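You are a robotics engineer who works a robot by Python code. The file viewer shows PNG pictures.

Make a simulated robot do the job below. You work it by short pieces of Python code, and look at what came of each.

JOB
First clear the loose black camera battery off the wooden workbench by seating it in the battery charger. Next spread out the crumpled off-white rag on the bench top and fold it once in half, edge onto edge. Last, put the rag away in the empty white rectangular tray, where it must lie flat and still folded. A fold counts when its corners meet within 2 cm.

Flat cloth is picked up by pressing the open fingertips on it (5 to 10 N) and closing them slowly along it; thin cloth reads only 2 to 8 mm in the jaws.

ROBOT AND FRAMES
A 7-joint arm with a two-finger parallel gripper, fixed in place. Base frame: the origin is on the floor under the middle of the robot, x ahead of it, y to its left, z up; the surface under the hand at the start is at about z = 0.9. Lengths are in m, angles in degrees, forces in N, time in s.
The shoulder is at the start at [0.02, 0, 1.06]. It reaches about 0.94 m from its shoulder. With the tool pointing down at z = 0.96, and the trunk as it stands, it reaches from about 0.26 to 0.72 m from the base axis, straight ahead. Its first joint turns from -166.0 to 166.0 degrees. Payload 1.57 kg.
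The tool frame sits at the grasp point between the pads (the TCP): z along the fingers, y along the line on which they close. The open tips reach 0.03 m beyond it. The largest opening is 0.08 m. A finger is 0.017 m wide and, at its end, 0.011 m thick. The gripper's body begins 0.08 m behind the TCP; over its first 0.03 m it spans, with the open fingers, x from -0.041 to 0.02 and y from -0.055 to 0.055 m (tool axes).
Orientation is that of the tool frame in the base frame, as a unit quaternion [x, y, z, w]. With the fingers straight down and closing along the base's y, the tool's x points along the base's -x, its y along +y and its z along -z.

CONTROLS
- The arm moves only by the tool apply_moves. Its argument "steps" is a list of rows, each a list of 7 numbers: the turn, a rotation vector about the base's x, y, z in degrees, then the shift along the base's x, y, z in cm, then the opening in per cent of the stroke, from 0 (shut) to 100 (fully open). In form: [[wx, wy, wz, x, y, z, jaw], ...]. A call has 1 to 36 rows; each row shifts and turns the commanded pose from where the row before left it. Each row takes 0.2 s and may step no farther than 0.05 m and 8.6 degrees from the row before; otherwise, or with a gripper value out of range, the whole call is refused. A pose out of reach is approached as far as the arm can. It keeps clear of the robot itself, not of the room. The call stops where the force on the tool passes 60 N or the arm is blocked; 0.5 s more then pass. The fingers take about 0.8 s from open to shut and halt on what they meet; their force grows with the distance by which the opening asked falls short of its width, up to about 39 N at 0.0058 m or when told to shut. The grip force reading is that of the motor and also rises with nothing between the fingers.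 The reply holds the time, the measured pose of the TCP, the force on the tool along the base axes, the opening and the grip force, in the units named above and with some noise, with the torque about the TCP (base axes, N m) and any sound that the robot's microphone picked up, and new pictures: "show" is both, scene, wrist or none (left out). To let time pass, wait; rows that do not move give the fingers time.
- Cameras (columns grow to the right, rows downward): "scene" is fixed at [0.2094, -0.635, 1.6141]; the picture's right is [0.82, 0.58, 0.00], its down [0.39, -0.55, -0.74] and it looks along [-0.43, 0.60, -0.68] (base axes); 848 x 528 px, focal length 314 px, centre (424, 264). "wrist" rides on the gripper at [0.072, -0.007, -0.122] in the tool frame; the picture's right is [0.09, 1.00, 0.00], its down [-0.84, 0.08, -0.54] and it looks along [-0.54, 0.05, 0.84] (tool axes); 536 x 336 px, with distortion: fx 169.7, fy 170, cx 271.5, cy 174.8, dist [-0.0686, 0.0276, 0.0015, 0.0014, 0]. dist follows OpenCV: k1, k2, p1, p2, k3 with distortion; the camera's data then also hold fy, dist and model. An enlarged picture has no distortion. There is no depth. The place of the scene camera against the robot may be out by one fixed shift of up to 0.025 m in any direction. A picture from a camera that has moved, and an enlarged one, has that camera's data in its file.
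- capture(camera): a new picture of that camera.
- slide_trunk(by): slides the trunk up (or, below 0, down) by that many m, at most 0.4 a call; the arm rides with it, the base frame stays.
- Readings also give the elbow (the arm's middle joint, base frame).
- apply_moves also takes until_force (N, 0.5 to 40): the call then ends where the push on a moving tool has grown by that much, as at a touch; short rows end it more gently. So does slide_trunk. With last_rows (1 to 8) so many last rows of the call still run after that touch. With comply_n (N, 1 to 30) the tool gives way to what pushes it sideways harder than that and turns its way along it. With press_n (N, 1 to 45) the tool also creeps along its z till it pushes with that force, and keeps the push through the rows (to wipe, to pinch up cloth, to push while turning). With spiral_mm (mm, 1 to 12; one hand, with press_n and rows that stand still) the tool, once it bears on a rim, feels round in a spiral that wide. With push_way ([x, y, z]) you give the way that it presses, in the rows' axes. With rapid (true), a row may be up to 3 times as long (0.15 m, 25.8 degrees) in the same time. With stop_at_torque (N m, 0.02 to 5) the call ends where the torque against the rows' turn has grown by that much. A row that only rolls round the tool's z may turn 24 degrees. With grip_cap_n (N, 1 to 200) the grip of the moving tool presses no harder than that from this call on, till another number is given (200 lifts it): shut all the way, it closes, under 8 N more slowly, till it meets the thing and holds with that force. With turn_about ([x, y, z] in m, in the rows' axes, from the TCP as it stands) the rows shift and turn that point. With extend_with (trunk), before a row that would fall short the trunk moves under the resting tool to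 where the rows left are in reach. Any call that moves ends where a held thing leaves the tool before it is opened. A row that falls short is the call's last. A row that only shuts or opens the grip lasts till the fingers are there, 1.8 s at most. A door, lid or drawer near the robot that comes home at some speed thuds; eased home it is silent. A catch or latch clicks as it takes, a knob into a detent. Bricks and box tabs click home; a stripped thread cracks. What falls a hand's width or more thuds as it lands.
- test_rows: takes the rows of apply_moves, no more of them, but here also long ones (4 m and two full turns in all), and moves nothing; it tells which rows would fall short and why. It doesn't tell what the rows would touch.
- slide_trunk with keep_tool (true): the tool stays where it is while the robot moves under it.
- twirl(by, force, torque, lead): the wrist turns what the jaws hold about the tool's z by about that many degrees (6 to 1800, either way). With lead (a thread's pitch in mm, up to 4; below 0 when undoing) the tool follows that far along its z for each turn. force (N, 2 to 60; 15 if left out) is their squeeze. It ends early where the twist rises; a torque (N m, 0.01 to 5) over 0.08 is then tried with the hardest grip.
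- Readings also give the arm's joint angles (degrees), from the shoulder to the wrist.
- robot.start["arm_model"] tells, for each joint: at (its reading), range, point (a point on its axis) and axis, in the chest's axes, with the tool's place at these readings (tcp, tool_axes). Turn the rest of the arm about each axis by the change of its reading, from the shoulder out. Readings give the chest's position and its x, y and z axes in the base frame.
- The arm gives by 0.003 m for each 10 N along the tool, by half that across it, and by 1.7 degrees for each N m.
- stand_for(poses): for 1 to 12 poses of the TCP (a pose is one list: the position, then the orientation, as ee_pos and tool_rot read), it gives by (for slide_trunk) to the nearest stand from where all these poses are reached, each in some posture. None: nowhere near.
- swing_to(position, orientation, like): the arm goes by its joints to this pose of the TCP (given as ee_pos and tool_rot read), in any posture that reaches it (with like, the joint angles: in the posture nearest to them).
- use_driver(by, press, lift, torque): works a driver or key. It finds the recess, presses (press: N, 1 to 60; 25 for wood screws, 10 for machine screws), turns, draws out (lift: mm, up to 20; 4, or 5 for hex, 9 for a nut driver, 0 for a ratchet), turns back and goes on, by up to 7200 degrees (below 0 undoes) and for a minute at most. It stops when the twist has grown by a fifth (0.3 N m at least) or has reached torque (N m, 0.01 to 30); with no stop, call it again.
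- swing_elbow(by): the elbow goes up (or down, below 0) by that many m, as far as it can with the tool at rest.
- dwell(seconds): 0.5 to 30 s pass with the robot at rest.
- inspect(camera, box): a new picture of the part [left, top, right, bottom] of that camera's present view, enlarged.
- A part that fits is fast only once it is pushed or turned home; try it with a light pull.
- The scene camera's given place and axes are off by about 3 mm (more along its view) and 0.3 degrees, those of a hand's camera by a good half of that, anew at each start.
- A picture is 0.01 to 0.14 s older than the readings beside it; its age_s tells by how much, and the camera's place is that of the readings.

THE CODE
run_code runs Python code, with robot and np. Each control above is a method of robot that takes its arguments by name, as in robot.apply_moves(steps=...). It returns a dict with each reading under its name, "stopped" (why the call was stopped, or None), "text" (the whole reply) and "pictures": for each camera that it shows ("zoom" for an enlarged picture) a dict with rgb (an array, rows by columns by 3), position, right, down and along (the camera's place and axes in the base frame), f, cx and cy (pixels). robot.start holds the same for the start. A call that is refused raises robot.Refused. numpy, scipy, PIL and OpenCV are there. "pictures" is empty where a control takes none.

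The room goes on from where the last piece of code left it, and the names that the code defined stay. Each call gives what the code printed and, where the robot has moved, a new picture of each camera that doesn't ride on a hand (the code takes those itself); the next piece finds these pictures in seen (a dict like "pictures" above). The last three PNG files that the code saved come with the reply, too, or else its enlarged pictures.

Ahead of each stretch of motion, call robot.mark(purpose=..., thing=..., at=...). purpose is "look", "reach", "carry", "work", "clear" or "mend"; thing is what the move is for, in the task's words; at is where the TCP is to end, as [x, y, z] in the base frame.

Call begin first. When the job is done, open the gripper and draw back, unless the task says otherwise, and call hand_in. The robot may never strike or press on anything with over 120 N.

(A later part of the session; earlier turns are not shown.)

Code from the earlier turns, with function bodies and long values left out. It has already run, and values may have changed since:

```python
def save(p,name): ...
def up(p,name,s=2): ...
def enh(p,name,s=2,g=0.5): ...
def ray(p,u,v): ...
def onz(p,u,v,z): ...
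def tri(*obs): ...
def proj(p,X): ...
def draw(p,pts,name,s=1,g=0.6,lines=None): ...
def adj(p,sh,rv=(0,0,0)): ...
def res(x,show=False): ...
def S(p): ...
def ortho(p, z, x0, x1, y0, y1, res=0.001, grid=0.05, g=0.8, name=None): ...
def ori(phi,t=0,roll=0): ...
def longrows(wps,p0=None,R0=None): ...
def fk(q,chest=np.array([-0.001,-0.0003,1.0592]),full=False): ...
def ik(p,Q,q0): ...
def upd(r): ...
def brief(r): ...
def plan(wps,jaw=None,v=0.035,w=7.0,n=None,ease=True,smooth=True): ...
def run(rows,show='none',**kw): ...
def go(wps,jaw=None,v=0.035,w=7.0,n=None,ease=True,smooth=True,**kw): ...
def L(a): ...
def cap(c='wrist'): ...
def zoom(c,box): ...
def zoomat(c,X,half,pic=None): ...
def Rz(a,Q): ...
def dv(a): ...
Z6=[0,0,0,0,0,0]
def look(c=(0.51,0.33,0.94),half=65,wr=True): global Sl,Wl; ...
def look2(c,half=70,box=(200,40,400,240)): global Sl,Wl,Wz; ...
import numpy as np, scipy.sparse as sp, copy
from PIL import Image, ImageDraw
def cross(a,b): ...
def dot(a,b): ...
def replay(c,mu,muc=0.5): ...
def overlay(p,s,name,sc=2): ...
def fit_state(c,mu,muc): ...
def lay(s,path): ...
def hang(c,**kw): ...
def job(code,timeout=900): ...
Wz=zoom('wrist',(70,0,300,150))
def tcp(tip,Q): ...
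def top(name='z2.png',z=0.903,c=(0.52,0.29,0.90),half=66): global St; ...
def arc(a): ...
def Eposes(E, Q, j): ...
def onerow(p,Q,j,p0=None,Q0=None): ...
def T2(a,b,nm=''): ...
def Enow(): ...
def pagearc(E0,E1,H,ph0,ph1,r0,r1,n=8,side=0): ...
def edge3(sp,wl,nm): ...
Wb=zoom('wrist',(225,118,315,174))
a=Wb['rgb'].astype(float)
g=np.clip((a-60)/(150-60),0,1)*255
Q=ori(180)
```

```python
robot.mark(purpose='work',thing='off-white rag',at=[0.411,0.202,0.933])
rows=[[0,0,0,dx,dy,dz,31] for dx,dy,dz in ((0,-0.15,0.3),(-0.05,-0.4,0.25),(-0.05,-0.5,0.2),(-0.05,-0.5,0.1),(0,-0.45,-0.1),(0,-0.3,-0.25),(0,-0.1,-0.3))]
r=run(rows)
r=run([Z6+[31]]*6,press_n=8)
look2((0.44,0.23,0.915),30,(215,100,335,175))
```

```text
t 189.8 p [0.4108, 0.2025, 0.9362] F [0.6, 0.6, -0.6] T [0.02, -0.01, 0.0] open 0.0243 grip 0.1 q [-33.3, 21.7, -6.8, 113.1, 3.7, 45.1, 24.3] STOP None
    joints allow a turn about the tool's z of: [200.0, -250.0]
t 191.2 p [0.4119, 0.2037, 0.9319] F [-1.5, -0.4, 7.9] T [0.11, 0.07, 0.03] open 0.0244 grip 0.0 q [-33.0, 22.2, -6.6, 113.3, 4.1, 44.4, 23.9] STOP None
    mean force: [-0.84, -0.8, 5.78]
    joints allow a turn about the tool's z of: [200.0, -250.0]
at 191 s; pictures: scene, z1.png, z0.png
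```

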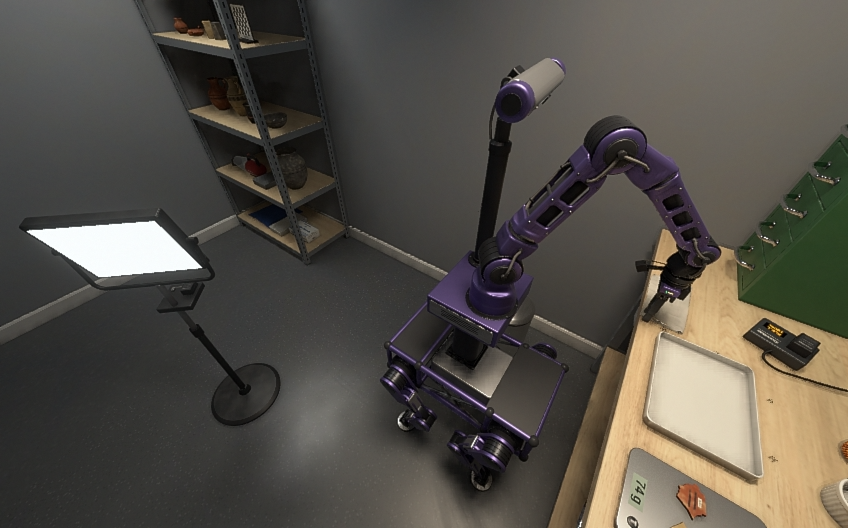

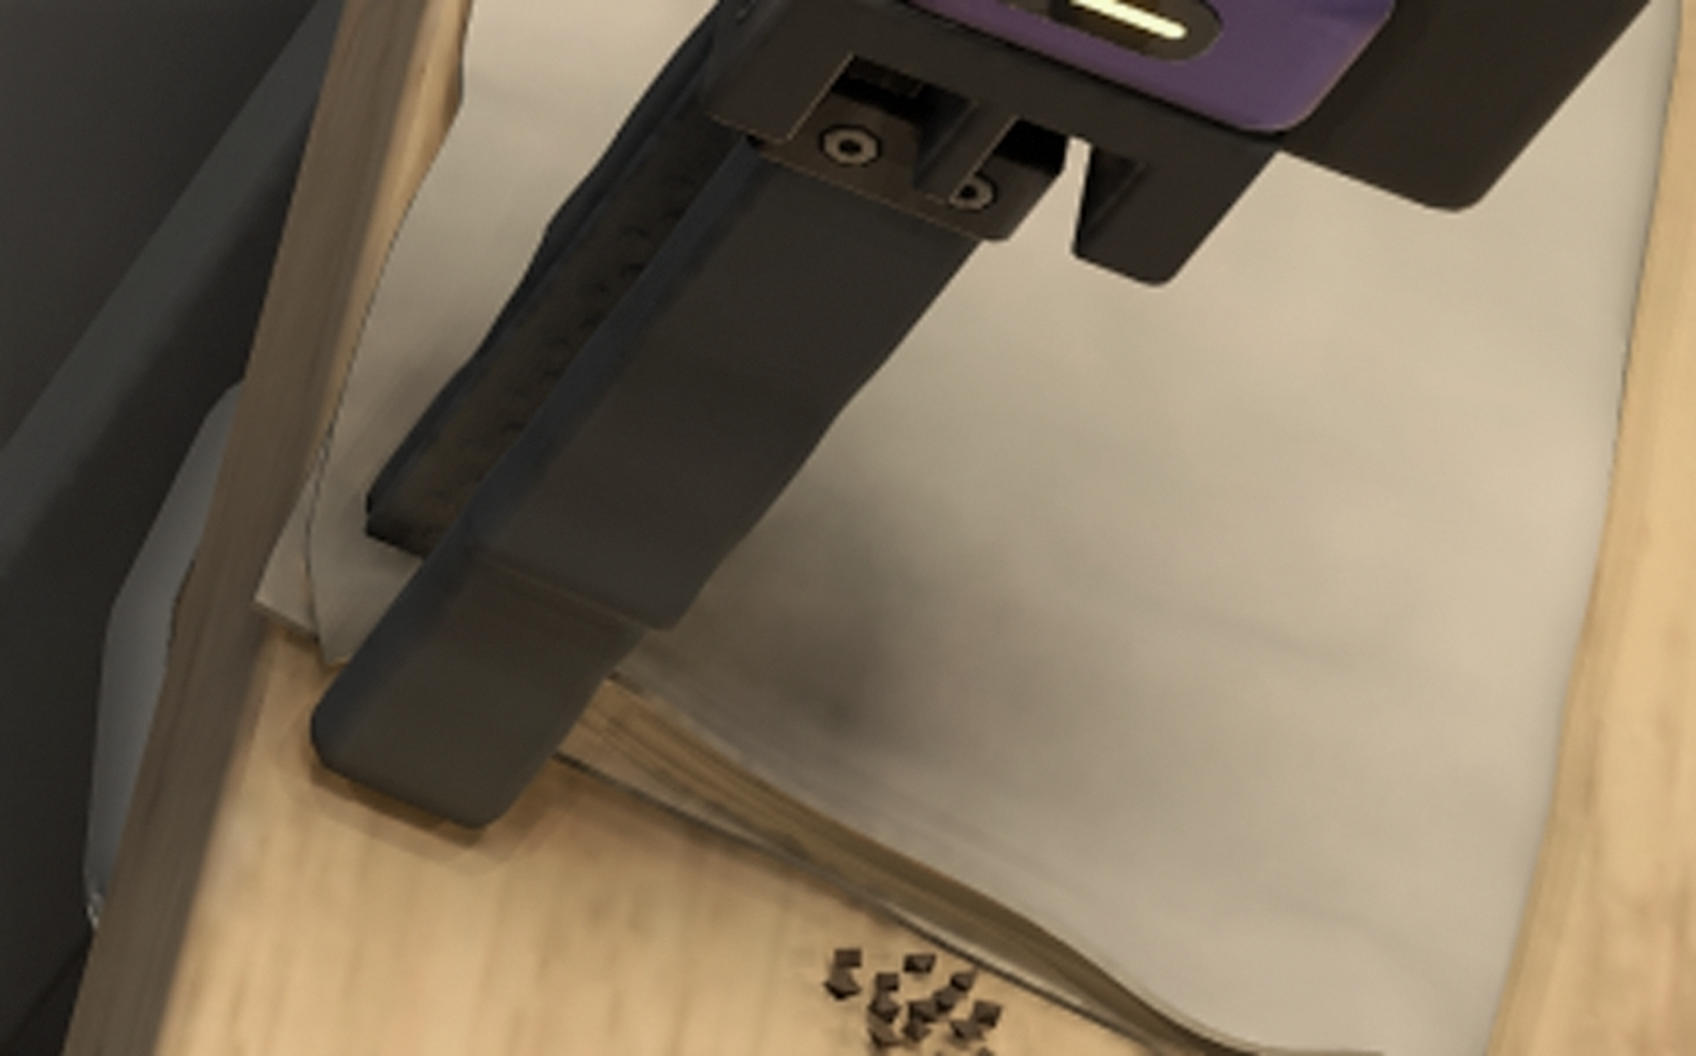

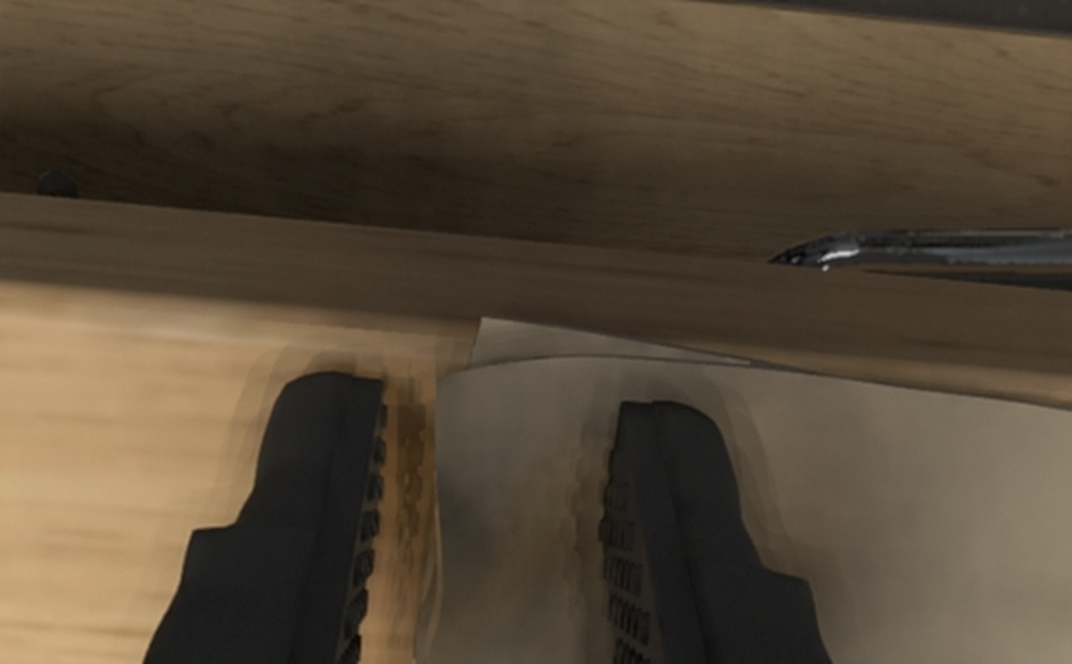

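```python
r=run([Z6+[31]]*5,press_n=9)
robot.mark(purpose='clear',thing='off-white rag',at=[0.43,0.20,0.975])
r=go([([0.412,0.202,0.955],ori(180)),([0.428,0.200,0.975],ori(180))],jaw=31,v=0.02)
look2((0.46,0.30,0.915),52,(190,80,470,255)); top()
```

```text
t 192.4 p [0.4119, 0.2037, 0.9319] F [-1.5, -0.4, 9.7] T [0.1, 0.08, 0.01] open 0.0244 grip 0.1 q [-33.0, 22.2, -6.6, 113.3, 4.1, 44.4, 23.9] STOP None
    mean force: [-1.2, -1.03, 9.07]
    joints allow a turn about the tool's z of: [200.0, -250.0]
t 193.6 p [0.4273, 0.199, 0.9726] F [0.1, 0.0, 0.2] T [-0.03, -0.01, 0.0] open 0.0241 grip 0.0 q [-32.4, 20.2, -7.4, 108.3, 3.0, 51.9, 24.0] STOP None
    joints allow a turn about the tool's z of: [200.0, -250.0]
at 194 s; pictures: scene, z1.png, z0.png, z2.png
```

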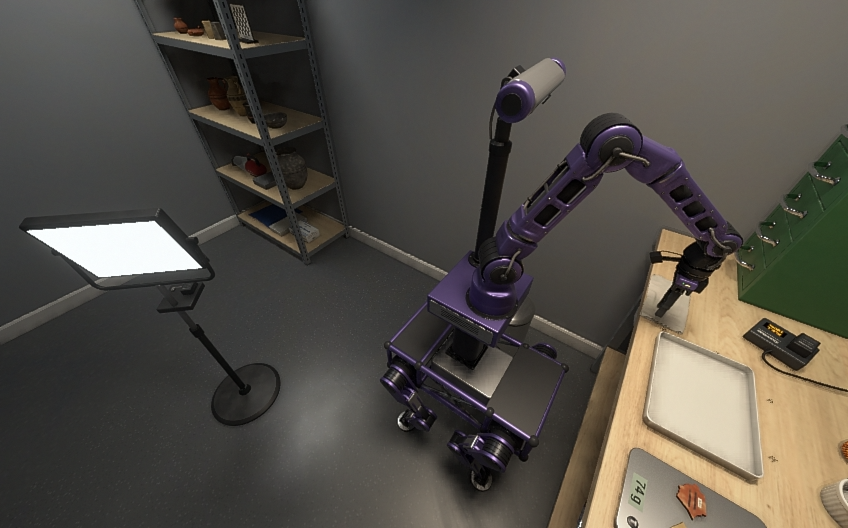

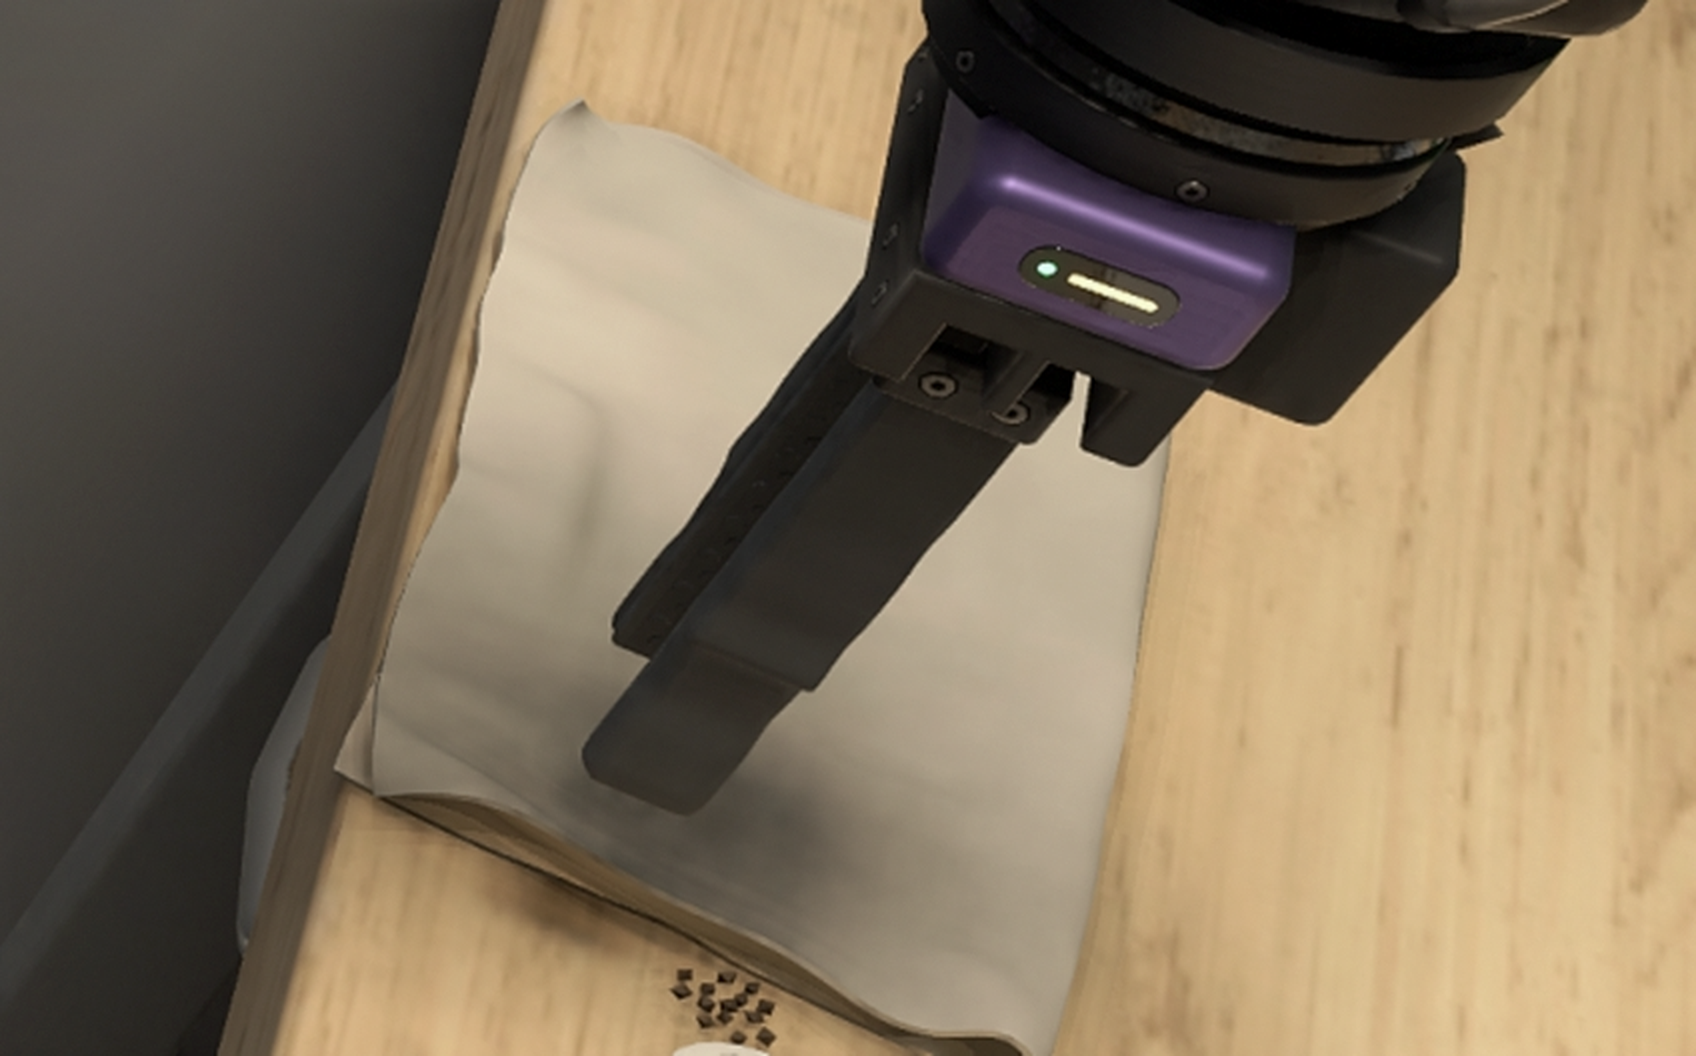

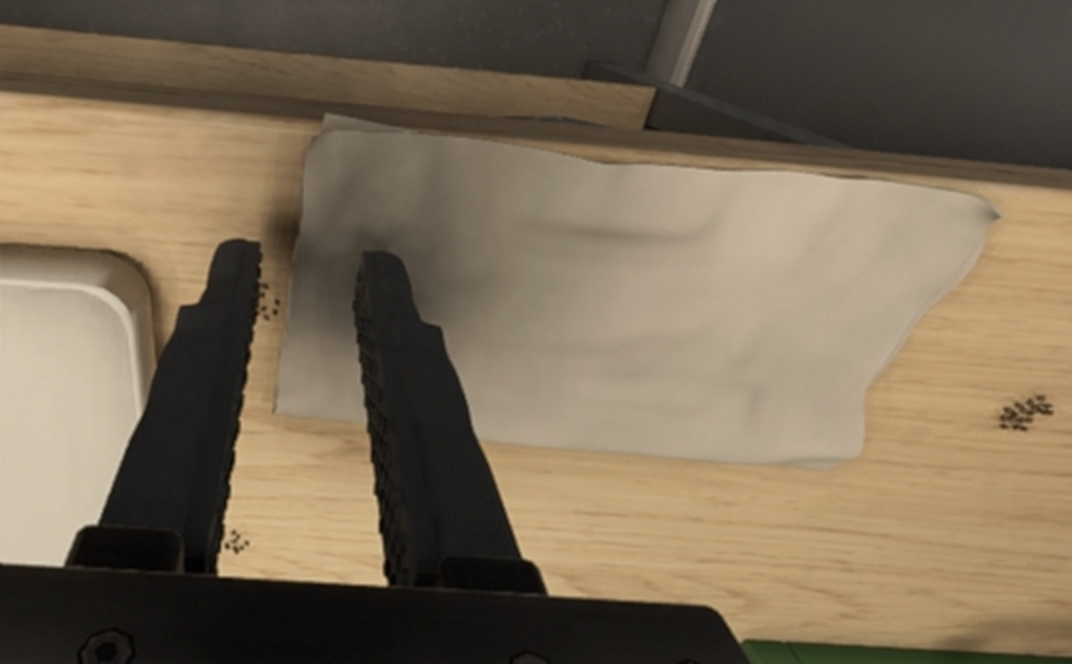

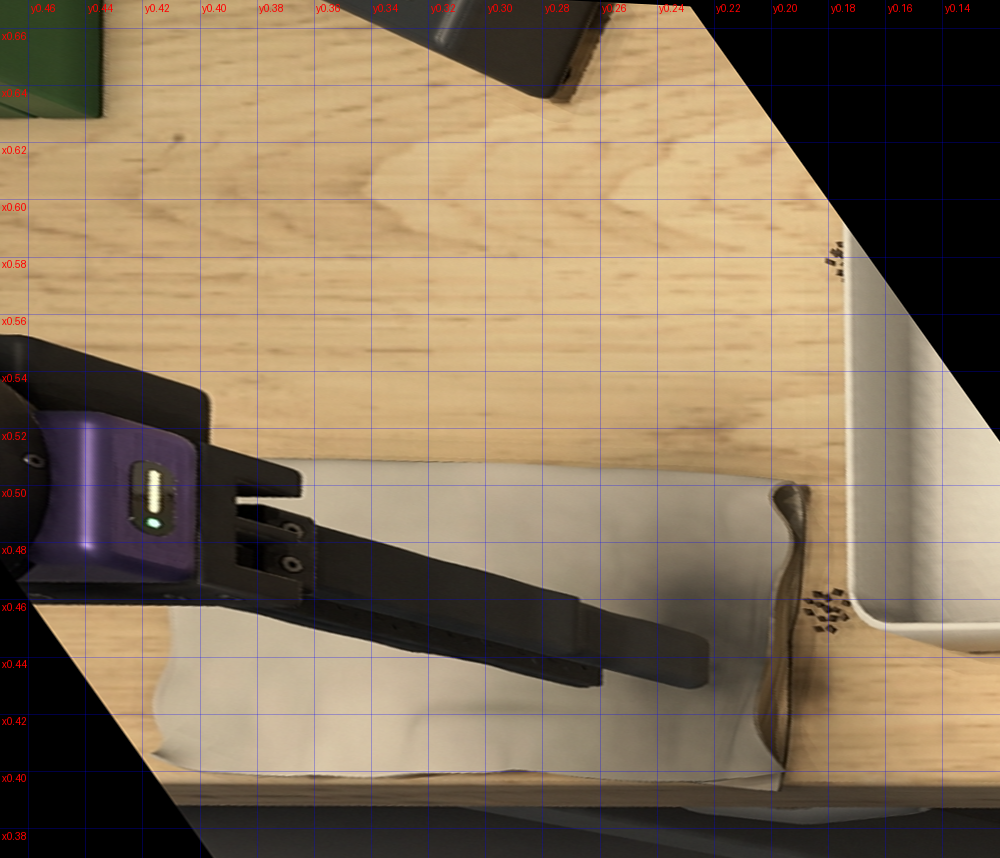

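```python
T2((585,100),(1001,216),'C3'); T2((335,770),(325,114),'C2'); T2((375,797),(312,143),'C4'); T2((480,797),(303,185),'hemhigh')
look2((0.435,0.405,0.91),20,(390,110,480,225))
```

```text
C3 [0.403, 0.4006, 0.9143] [-0.0008  0.     -0.0002] tool [0.0259, 0.2017, 0.0571]
C2 [0.3935, 0.1985, 0.9025] [-0.0003  0.     -0.0001] tool [0.0338, -0.0004, 0.0701]
C4 [0.401, 0.1954, 0.9031] [ 0.0005 -0.      0.0001] tool [0.0263, -0.0034, 0.0695]
hemhigh [0.4119, 0.1937, 0.9136] [-0.0008 -0.     -0.0002] tool [0.0153, -0.0051, 0.059]
at 194 s; pictures: z1.png, z0.png
```

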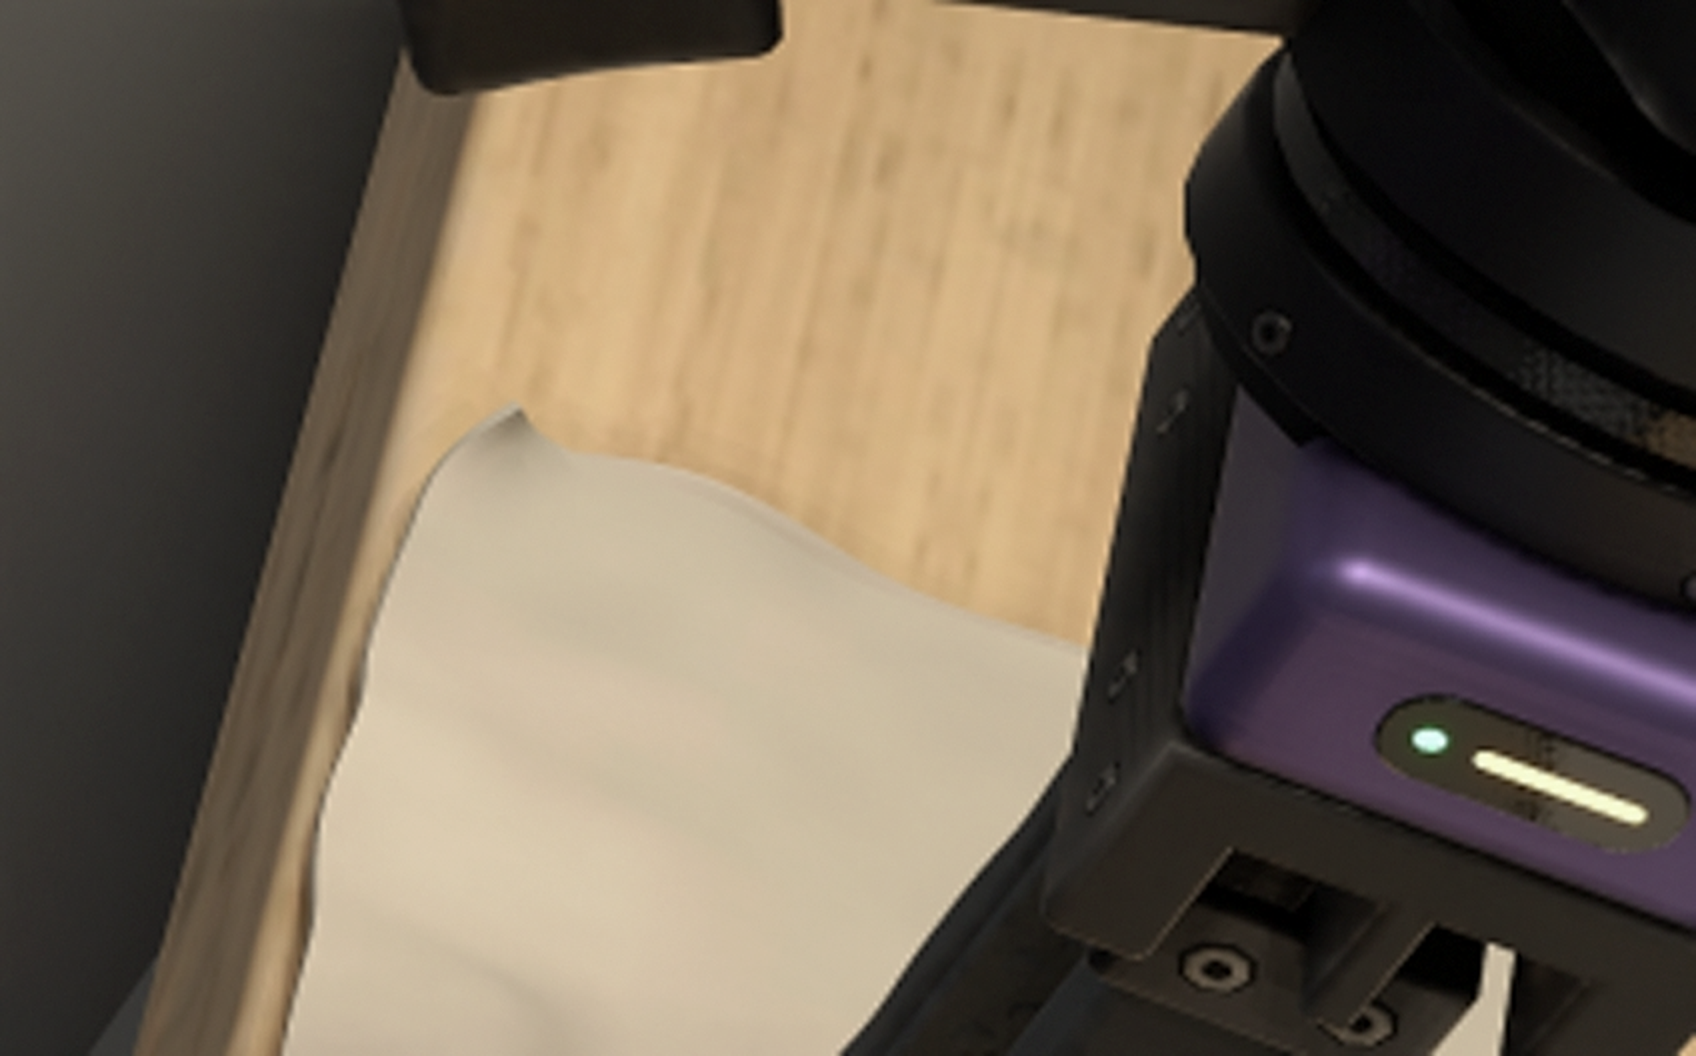

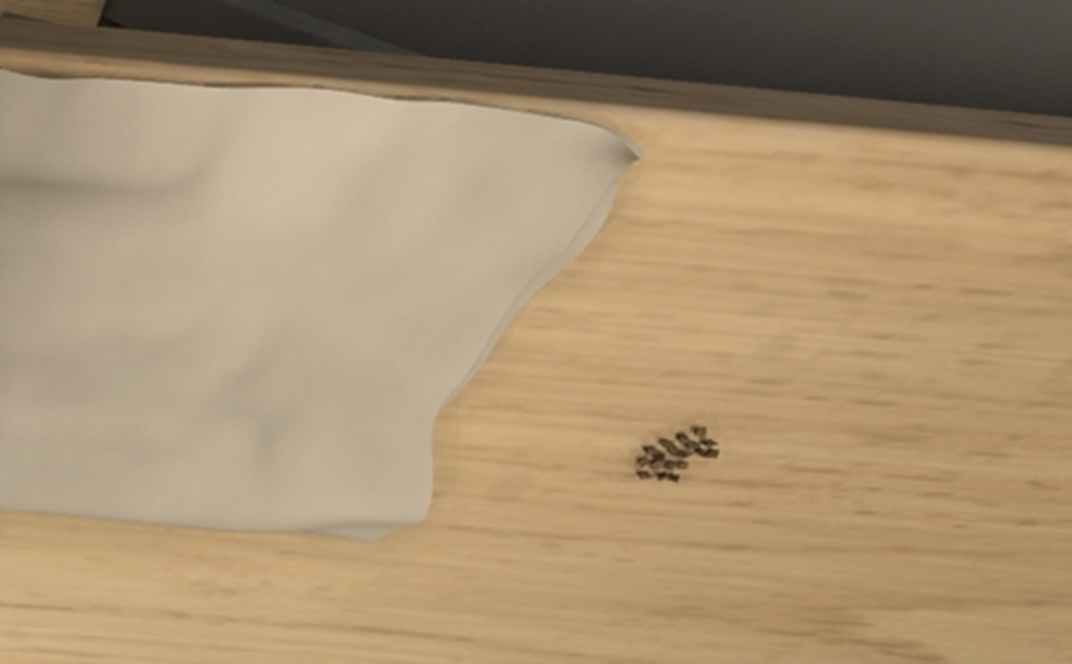

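```python
src=open('mycloth.py').read()
if 'TRAYX' not in src:
    src=src.replace("            if s.pin is not None:\n","""            if s.tray: # TRAYX
                c=x[:,:2]-np.array([0.5475,-0.0045]);q=np.abs(c)-np.array([0.0985,0.1465])+0.015;qp=np.maximum(q,0);rr=np.hypot(qp[:,0],qp[:,1]);d2=rr+np.minimum(q.max(1),0)-0.015
                e=(np.abs(d2)<0.009)&(z<0.028)
                if e.any():
                    g=np.where((rr[e]>0)[:,None],qp[e]/(rr[e][:,None]+1e-12),(q[e]==q[e].max(1)[:,None])*1.)*np.sign(c[e])
                    w=np.c_[g*d2[e,None],np.maximum(z[e]-0.018,0)];r=np.sqrt(dot(w,w))+1e-9;nn=w/r[:,None];ve=v[e]
                    dn=np.maximum(0,np.minimum(0.008-r,2e-5)/dt-dot(ve,nn));ve+=nn*dn[:,None];vt=ve-nn*dot(ve,nn)[:,None];ve-=vt*np.minimum(1,s.mu*dn/(np.sqrt(dot(vt,vt))+1e-12))[:,None];v[e]=ve
            if s.pin is not None:
""")
    open('mycloth.py','w').write(src)
open('simlib.py','a').write('''
def folded(c,muc,ky,mode,ks,x0=0.404):
    s=retri(mk(c,muc,ky,N=17),mode,ks);s.tray=True;h=s.h;I=s.I
    for i in range(17):
        s.x[I[i],1]=0.196+s.uv[I[i],1];s.x[I[i],0]=x0+h*(i if i<=8 else 16-i);s.x[I[i],2]=0 if i<8 else (0.003 if i==8 else 0.006 if i==9 else 0.0035)
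    s.contacts();s.step(0.3);return s
def pinch2(s,cols,j0=1):
    I=s.I;rows=list(cols)+[16-i for i in cols];o=I[rows,j0];m=I[rows,j0+1];n=I[rows,j0+2]
    idx=list(o)+list(m)+list(n);x0=s.x[idx].copy();c=x0.mean(0);d=x0[:,1]-c[1];top=np.tile(np.array(rows)>8,3);k=len(rows);mid=np.r_[np.zeros(k),np.ones(k),np.zeros(k)]
    def f(u):
        x=x0.copy();w=s.h*(1-u)+u*np.where(top,0.005,0.002);x[:,1]=c[1]+np.sign(d)*(1-mid)*w;x[:,2]+=mid*np.sqrt(np.maximum(s.h**2-w**2,0));return x
    pinpath(s,idx,f,0.4);p=c.copy();p[2]=0;s.grab(idx,p,R.identity());s.unp=(idx,x0,f,p.copy());return p
def unpinch(s):
    idx,x0,f,p0=s.unp;p=s.p;Q=s.Q
    pinpath(s,idx,lambda u:Q.apply(f(1-u)-p0+[0,-s.h*0.8*u,0])+p,0.4);s.pin=None;s.step(0.25)
def tv(s,txt='',w=200):
    sc=w/0.30;im=Image.new('RGB',(int(0.62*sc),int(w*1.35)),(215,185,135));d=ImageDraw.Draw(im)
    pr=lambda X:np.c_[(0.44-X[:,1])*sc,(0.67-X[:,0])*sc]
    q=pr(np.array([[0.449,0.142],[0.646,0.142],[0.646,-0.151],[0.449,-0.151],[0.449,0.142]]));d.line([tuple(a) for a in q],fill=(60,60,60))
    q=pr(s.x);P=s.x[s.T];n=cross(P[:,1]-P[:,0],P[:,2]-P[:,0]);n/=np.linalg.norm(n,axis=1)[:,None]+1e-12
    for t in np.argsort(P[:,:,2].mean(1)):
        b=0.5+0.5*abs(n[t]@np.array([0.3,0.3,0.9]));col=(240,240,235) if n[t,2]>0 else (150,190,255);d.polygon([tuple(a) for a in q[s.T[t]]],fill=tuple(int(min(255,c*b)) for c in col))
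    I=s.I;bd=np.r_[I[0,:],I[:,-1],I[-1,::-1],I[::-1,0]];d.line([tuple(a) for a in q[bd]],fill=(120,0,0))
    for k,i in enumerate(s.cor):d.text(tuple(q[i]),'1234'[k],fill=(255,0,0))
    q=np.c_[(0.44-s.x[:,1])*sc,im.height-4-s.x[:,2]*sc]
    for i,col in ((4,(120,120,120)),(12,(120,120,120)),(8,(0,120,0)),(0,(200,0,0)),(16,(0,0,200))): d.line([tuple(a) for a in q[I[i]]],fill=col)
    d.line([((0.44-0.142)*sc,im.height),((0.44-0.142)*sc,im.height-4-0.025*sc)],fill=0)
    d.text((3,3),txt,fill=(0,0,0));return im
def path(s,W,v=0.12,snap=None,at=()):
    for k,w in enumerate(W):
        p=np.array(w[:3],float);Q=R.from_euler('xz',w[3:5],degrees=True) if len(w)>3 else s.Q;s.move(p,Q,max(0.1,np.linalg.norm(p-s.p)/v),False)
        if snap is not None and k in at: snap.append(tv(s,es(s)))
''')
job('''
mats=[(0.012,0.8,15,'alt',20),(0.012,0.8,10,'alt',8)]
def ev(a):
    m,H=a;s=folded(*m);p=pinch2(s,[3,4],0);o=[]
    W=[(p[0]+0.015,p[1]-0.005,H*0.6),(0.50,0.18,H),(0.545,0.13,H),(0.548,0.07,H),(0.548,-0.02,H*0.7),(0.548,-0.085,0.02),(0.548,-0.095,0.001)]
    path(s,W,snap=o,at=(1,3,5));unpinch(s);o.append(tv(s,'H%g '%H+es(s)+' zmax %.0f'%(s.x[:,2].max()*1e3)));return o
if __name__=='__main__':
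  with Pool(2) as P: r=P.map(ev,[(m,H) for m in mats for H in (0.04,0.07)])
  sheet(sum(r,[]),'z0.png',4)
''')
Sy=zoomat('scene',(0.55,0.0,0.91),85); ortho(Sy,0.925,0.40,0.70,-0.20,0.20,0.0005,0.05,1.0,'z1.png')
```

```text
42
at 194 s; pictures: z0.png, z1.png
```

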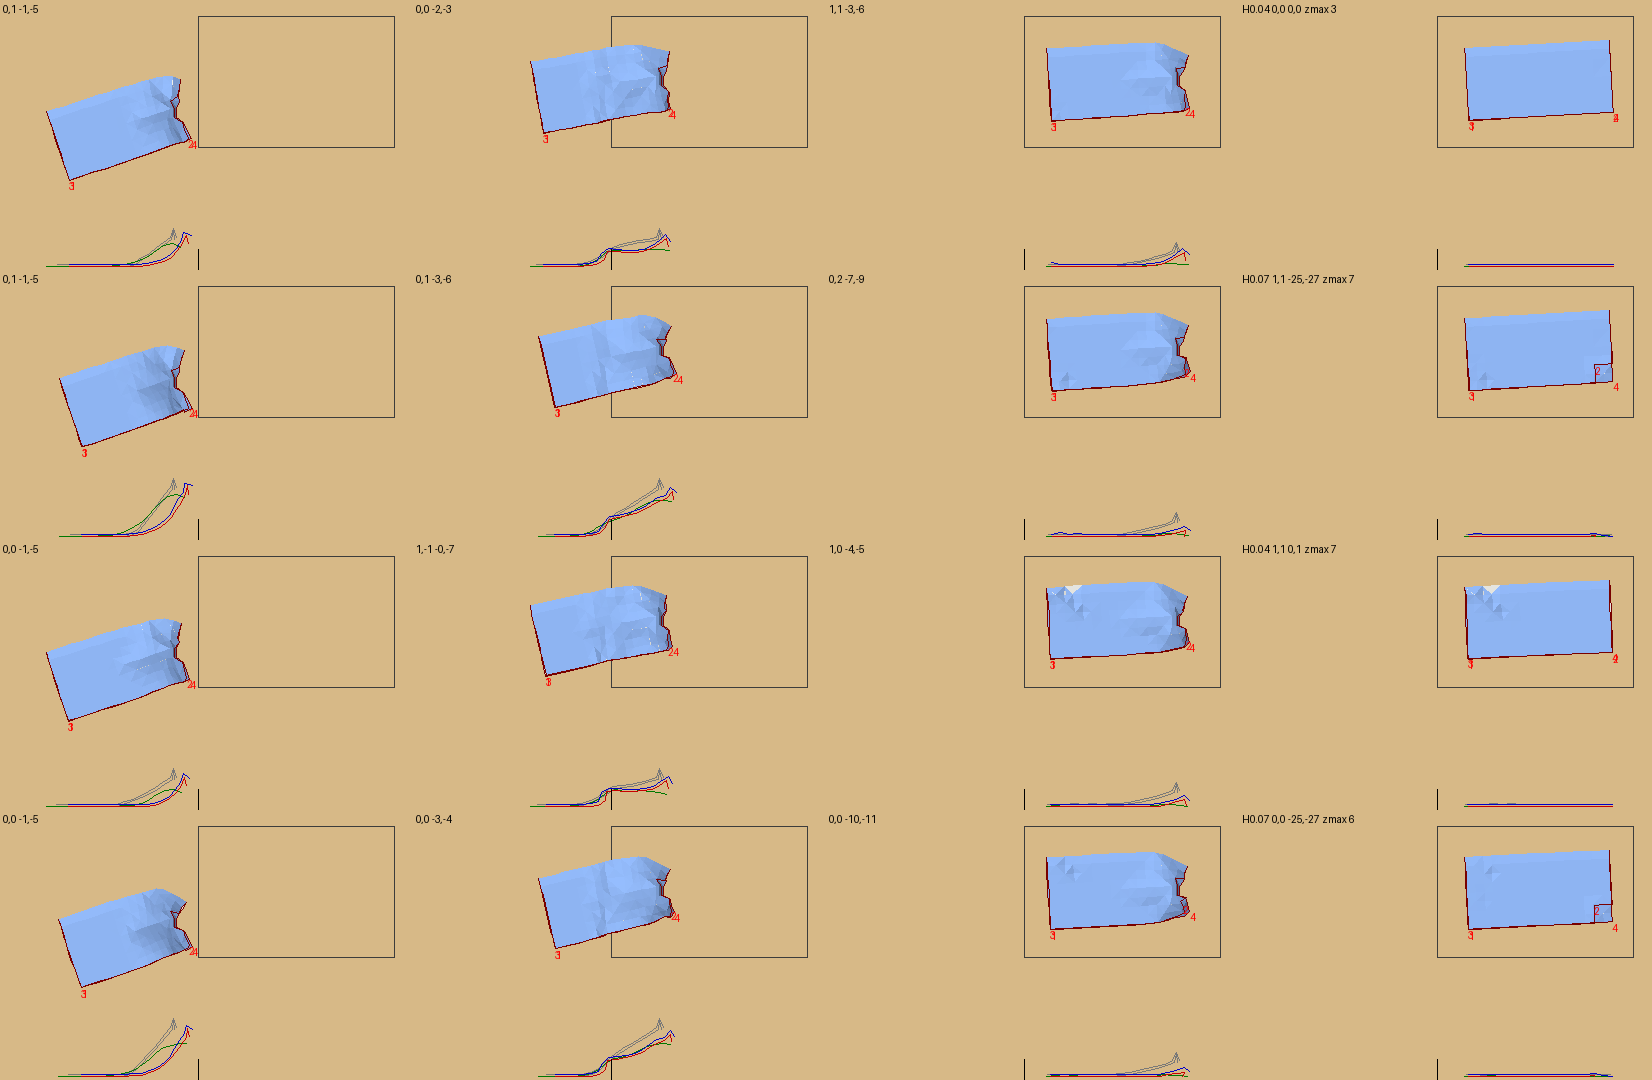

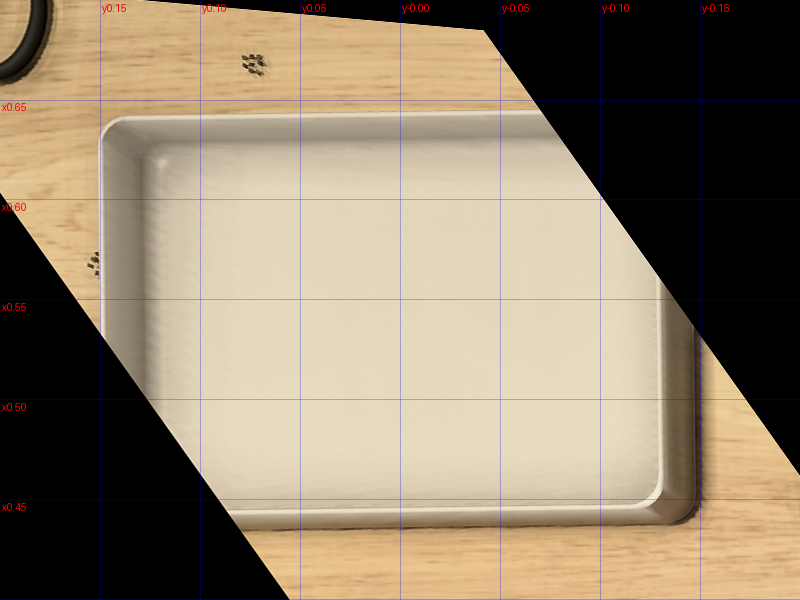

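```python
Q=ori(215); robot.mark(purpose='work',thing='off-white rag',at=[0.4065,0.4005,0.933])
r=go([([0.428,0.30,0.972],ori(198)),([0.4235,0.372,0.953],ori(213)),([0.418,0.388,0.942],Q)],jaw=0,v=0.035)
look2((0.435,0.395,0.91),24,(225,118,315,174)); print(L(Enow()))
```

```text
t 195.6 p [0.4172, 0.3908, 0.9397] F [-0.7, 0.8, 0.6] T [0.03, 0.05, 0.02] open 0.0 grip 30.0 q [-42.1, 36.7, 3.5, 86.6, -2.8, 56.8, 11.6] STOP None
    joints allow a turn about the tool's z of: [200.0, -220.0]
[0.4172, 0.3907, 0.9097]
at 196 s; pictures: scene, z1.png, z0.png
```

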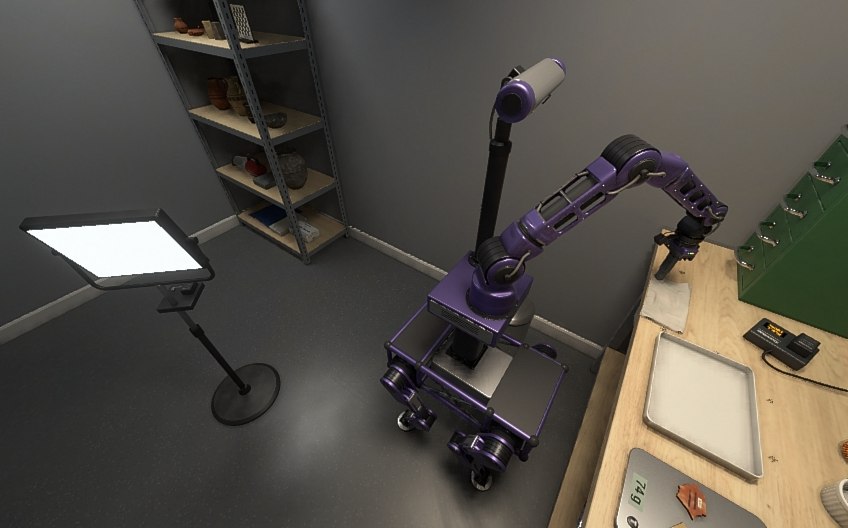

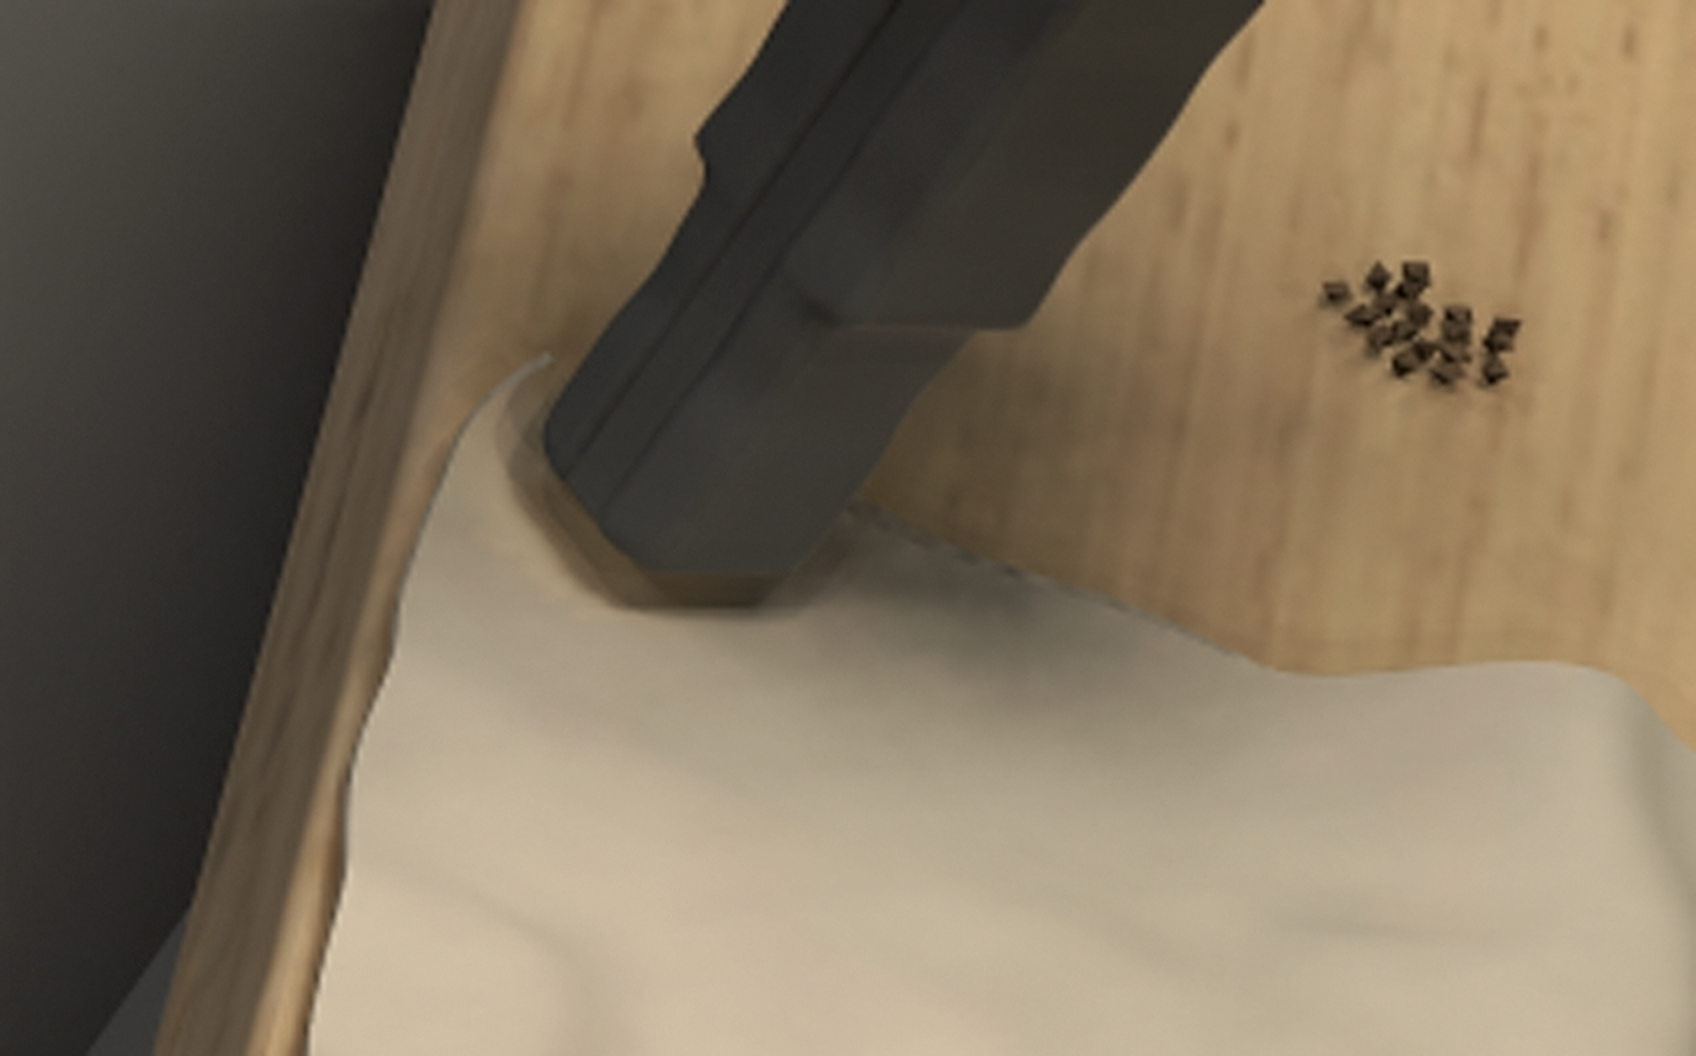

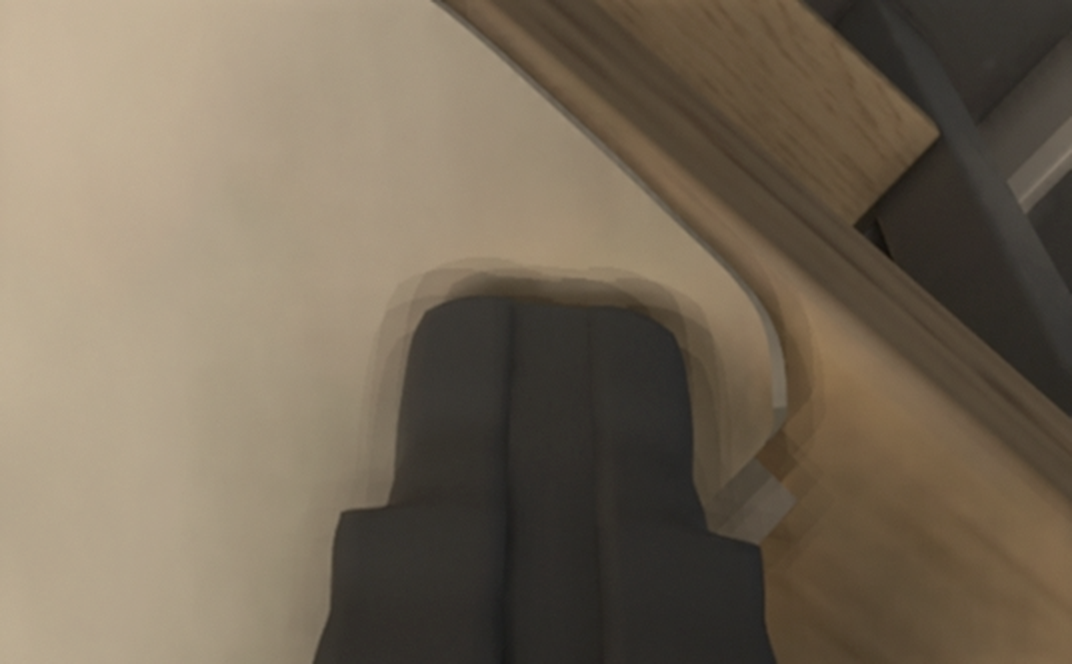

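```python
C3=T2((548,355),(785,410),'C3'); C1=onz(Wz,795/2,500/2,0.902); print('C1',L(C1),np.linalg.norm(C3-C1))
```

```text
C3 [0.4035, 0.4032, 0.913] [0.0001 0.     0.    ] tool [0.0042, 0.018, 0.0267]
C1 [0.4126, 0.4145, 0.902] 0.01822396106032018
at 196 s; pictures: none, as the robot has not moved
```

```python
rows=[[0,0,0,-0.33,0.05,0.05,0],[0,0,0,-0.25,0.4,0.0,0],[0,0,0,-0.1,0.45,-0.1,0],[0,0,0,-0.03,0.3,-0.2,0],[0,0,0,0,0.1,-0.25,0]]
r=run(rows)
r=run([Z6+[0]]*9,press_n=9)
look2((0.435,0.395,0.91),24,(225,118,315,174))
```

```text
t 196.8 p [0.4103, 0.4023, 0.9362] F [0.0, -1.3, 0.3] T [-0.03, 0.01, -0.01] open 0.0 grip 30.3 q [-43.4, 37.7, 3.8, 85.6, -3.0, 56.8, 12.7] STOP None
    joints allow a turn about the tool's z of: [200.0, -220.0]
t 198.8 p [0.4114, 0.4033, 0.9322] F [-1.8, -1.8, 9.8] T [-0.05, 0.0, -0.01] open 0.0 grip 30.1 q [-43.4, 38.1, 3.8, 85.8, -3.1, 56.1, 12.8] STOP None
    mean force: [-1.07, -0.97, 7.34]
    joints allow a turn about the tool's z of: [200.0, -220.0]
at 199 s; pictures: scene, z1.png, z0.png
```

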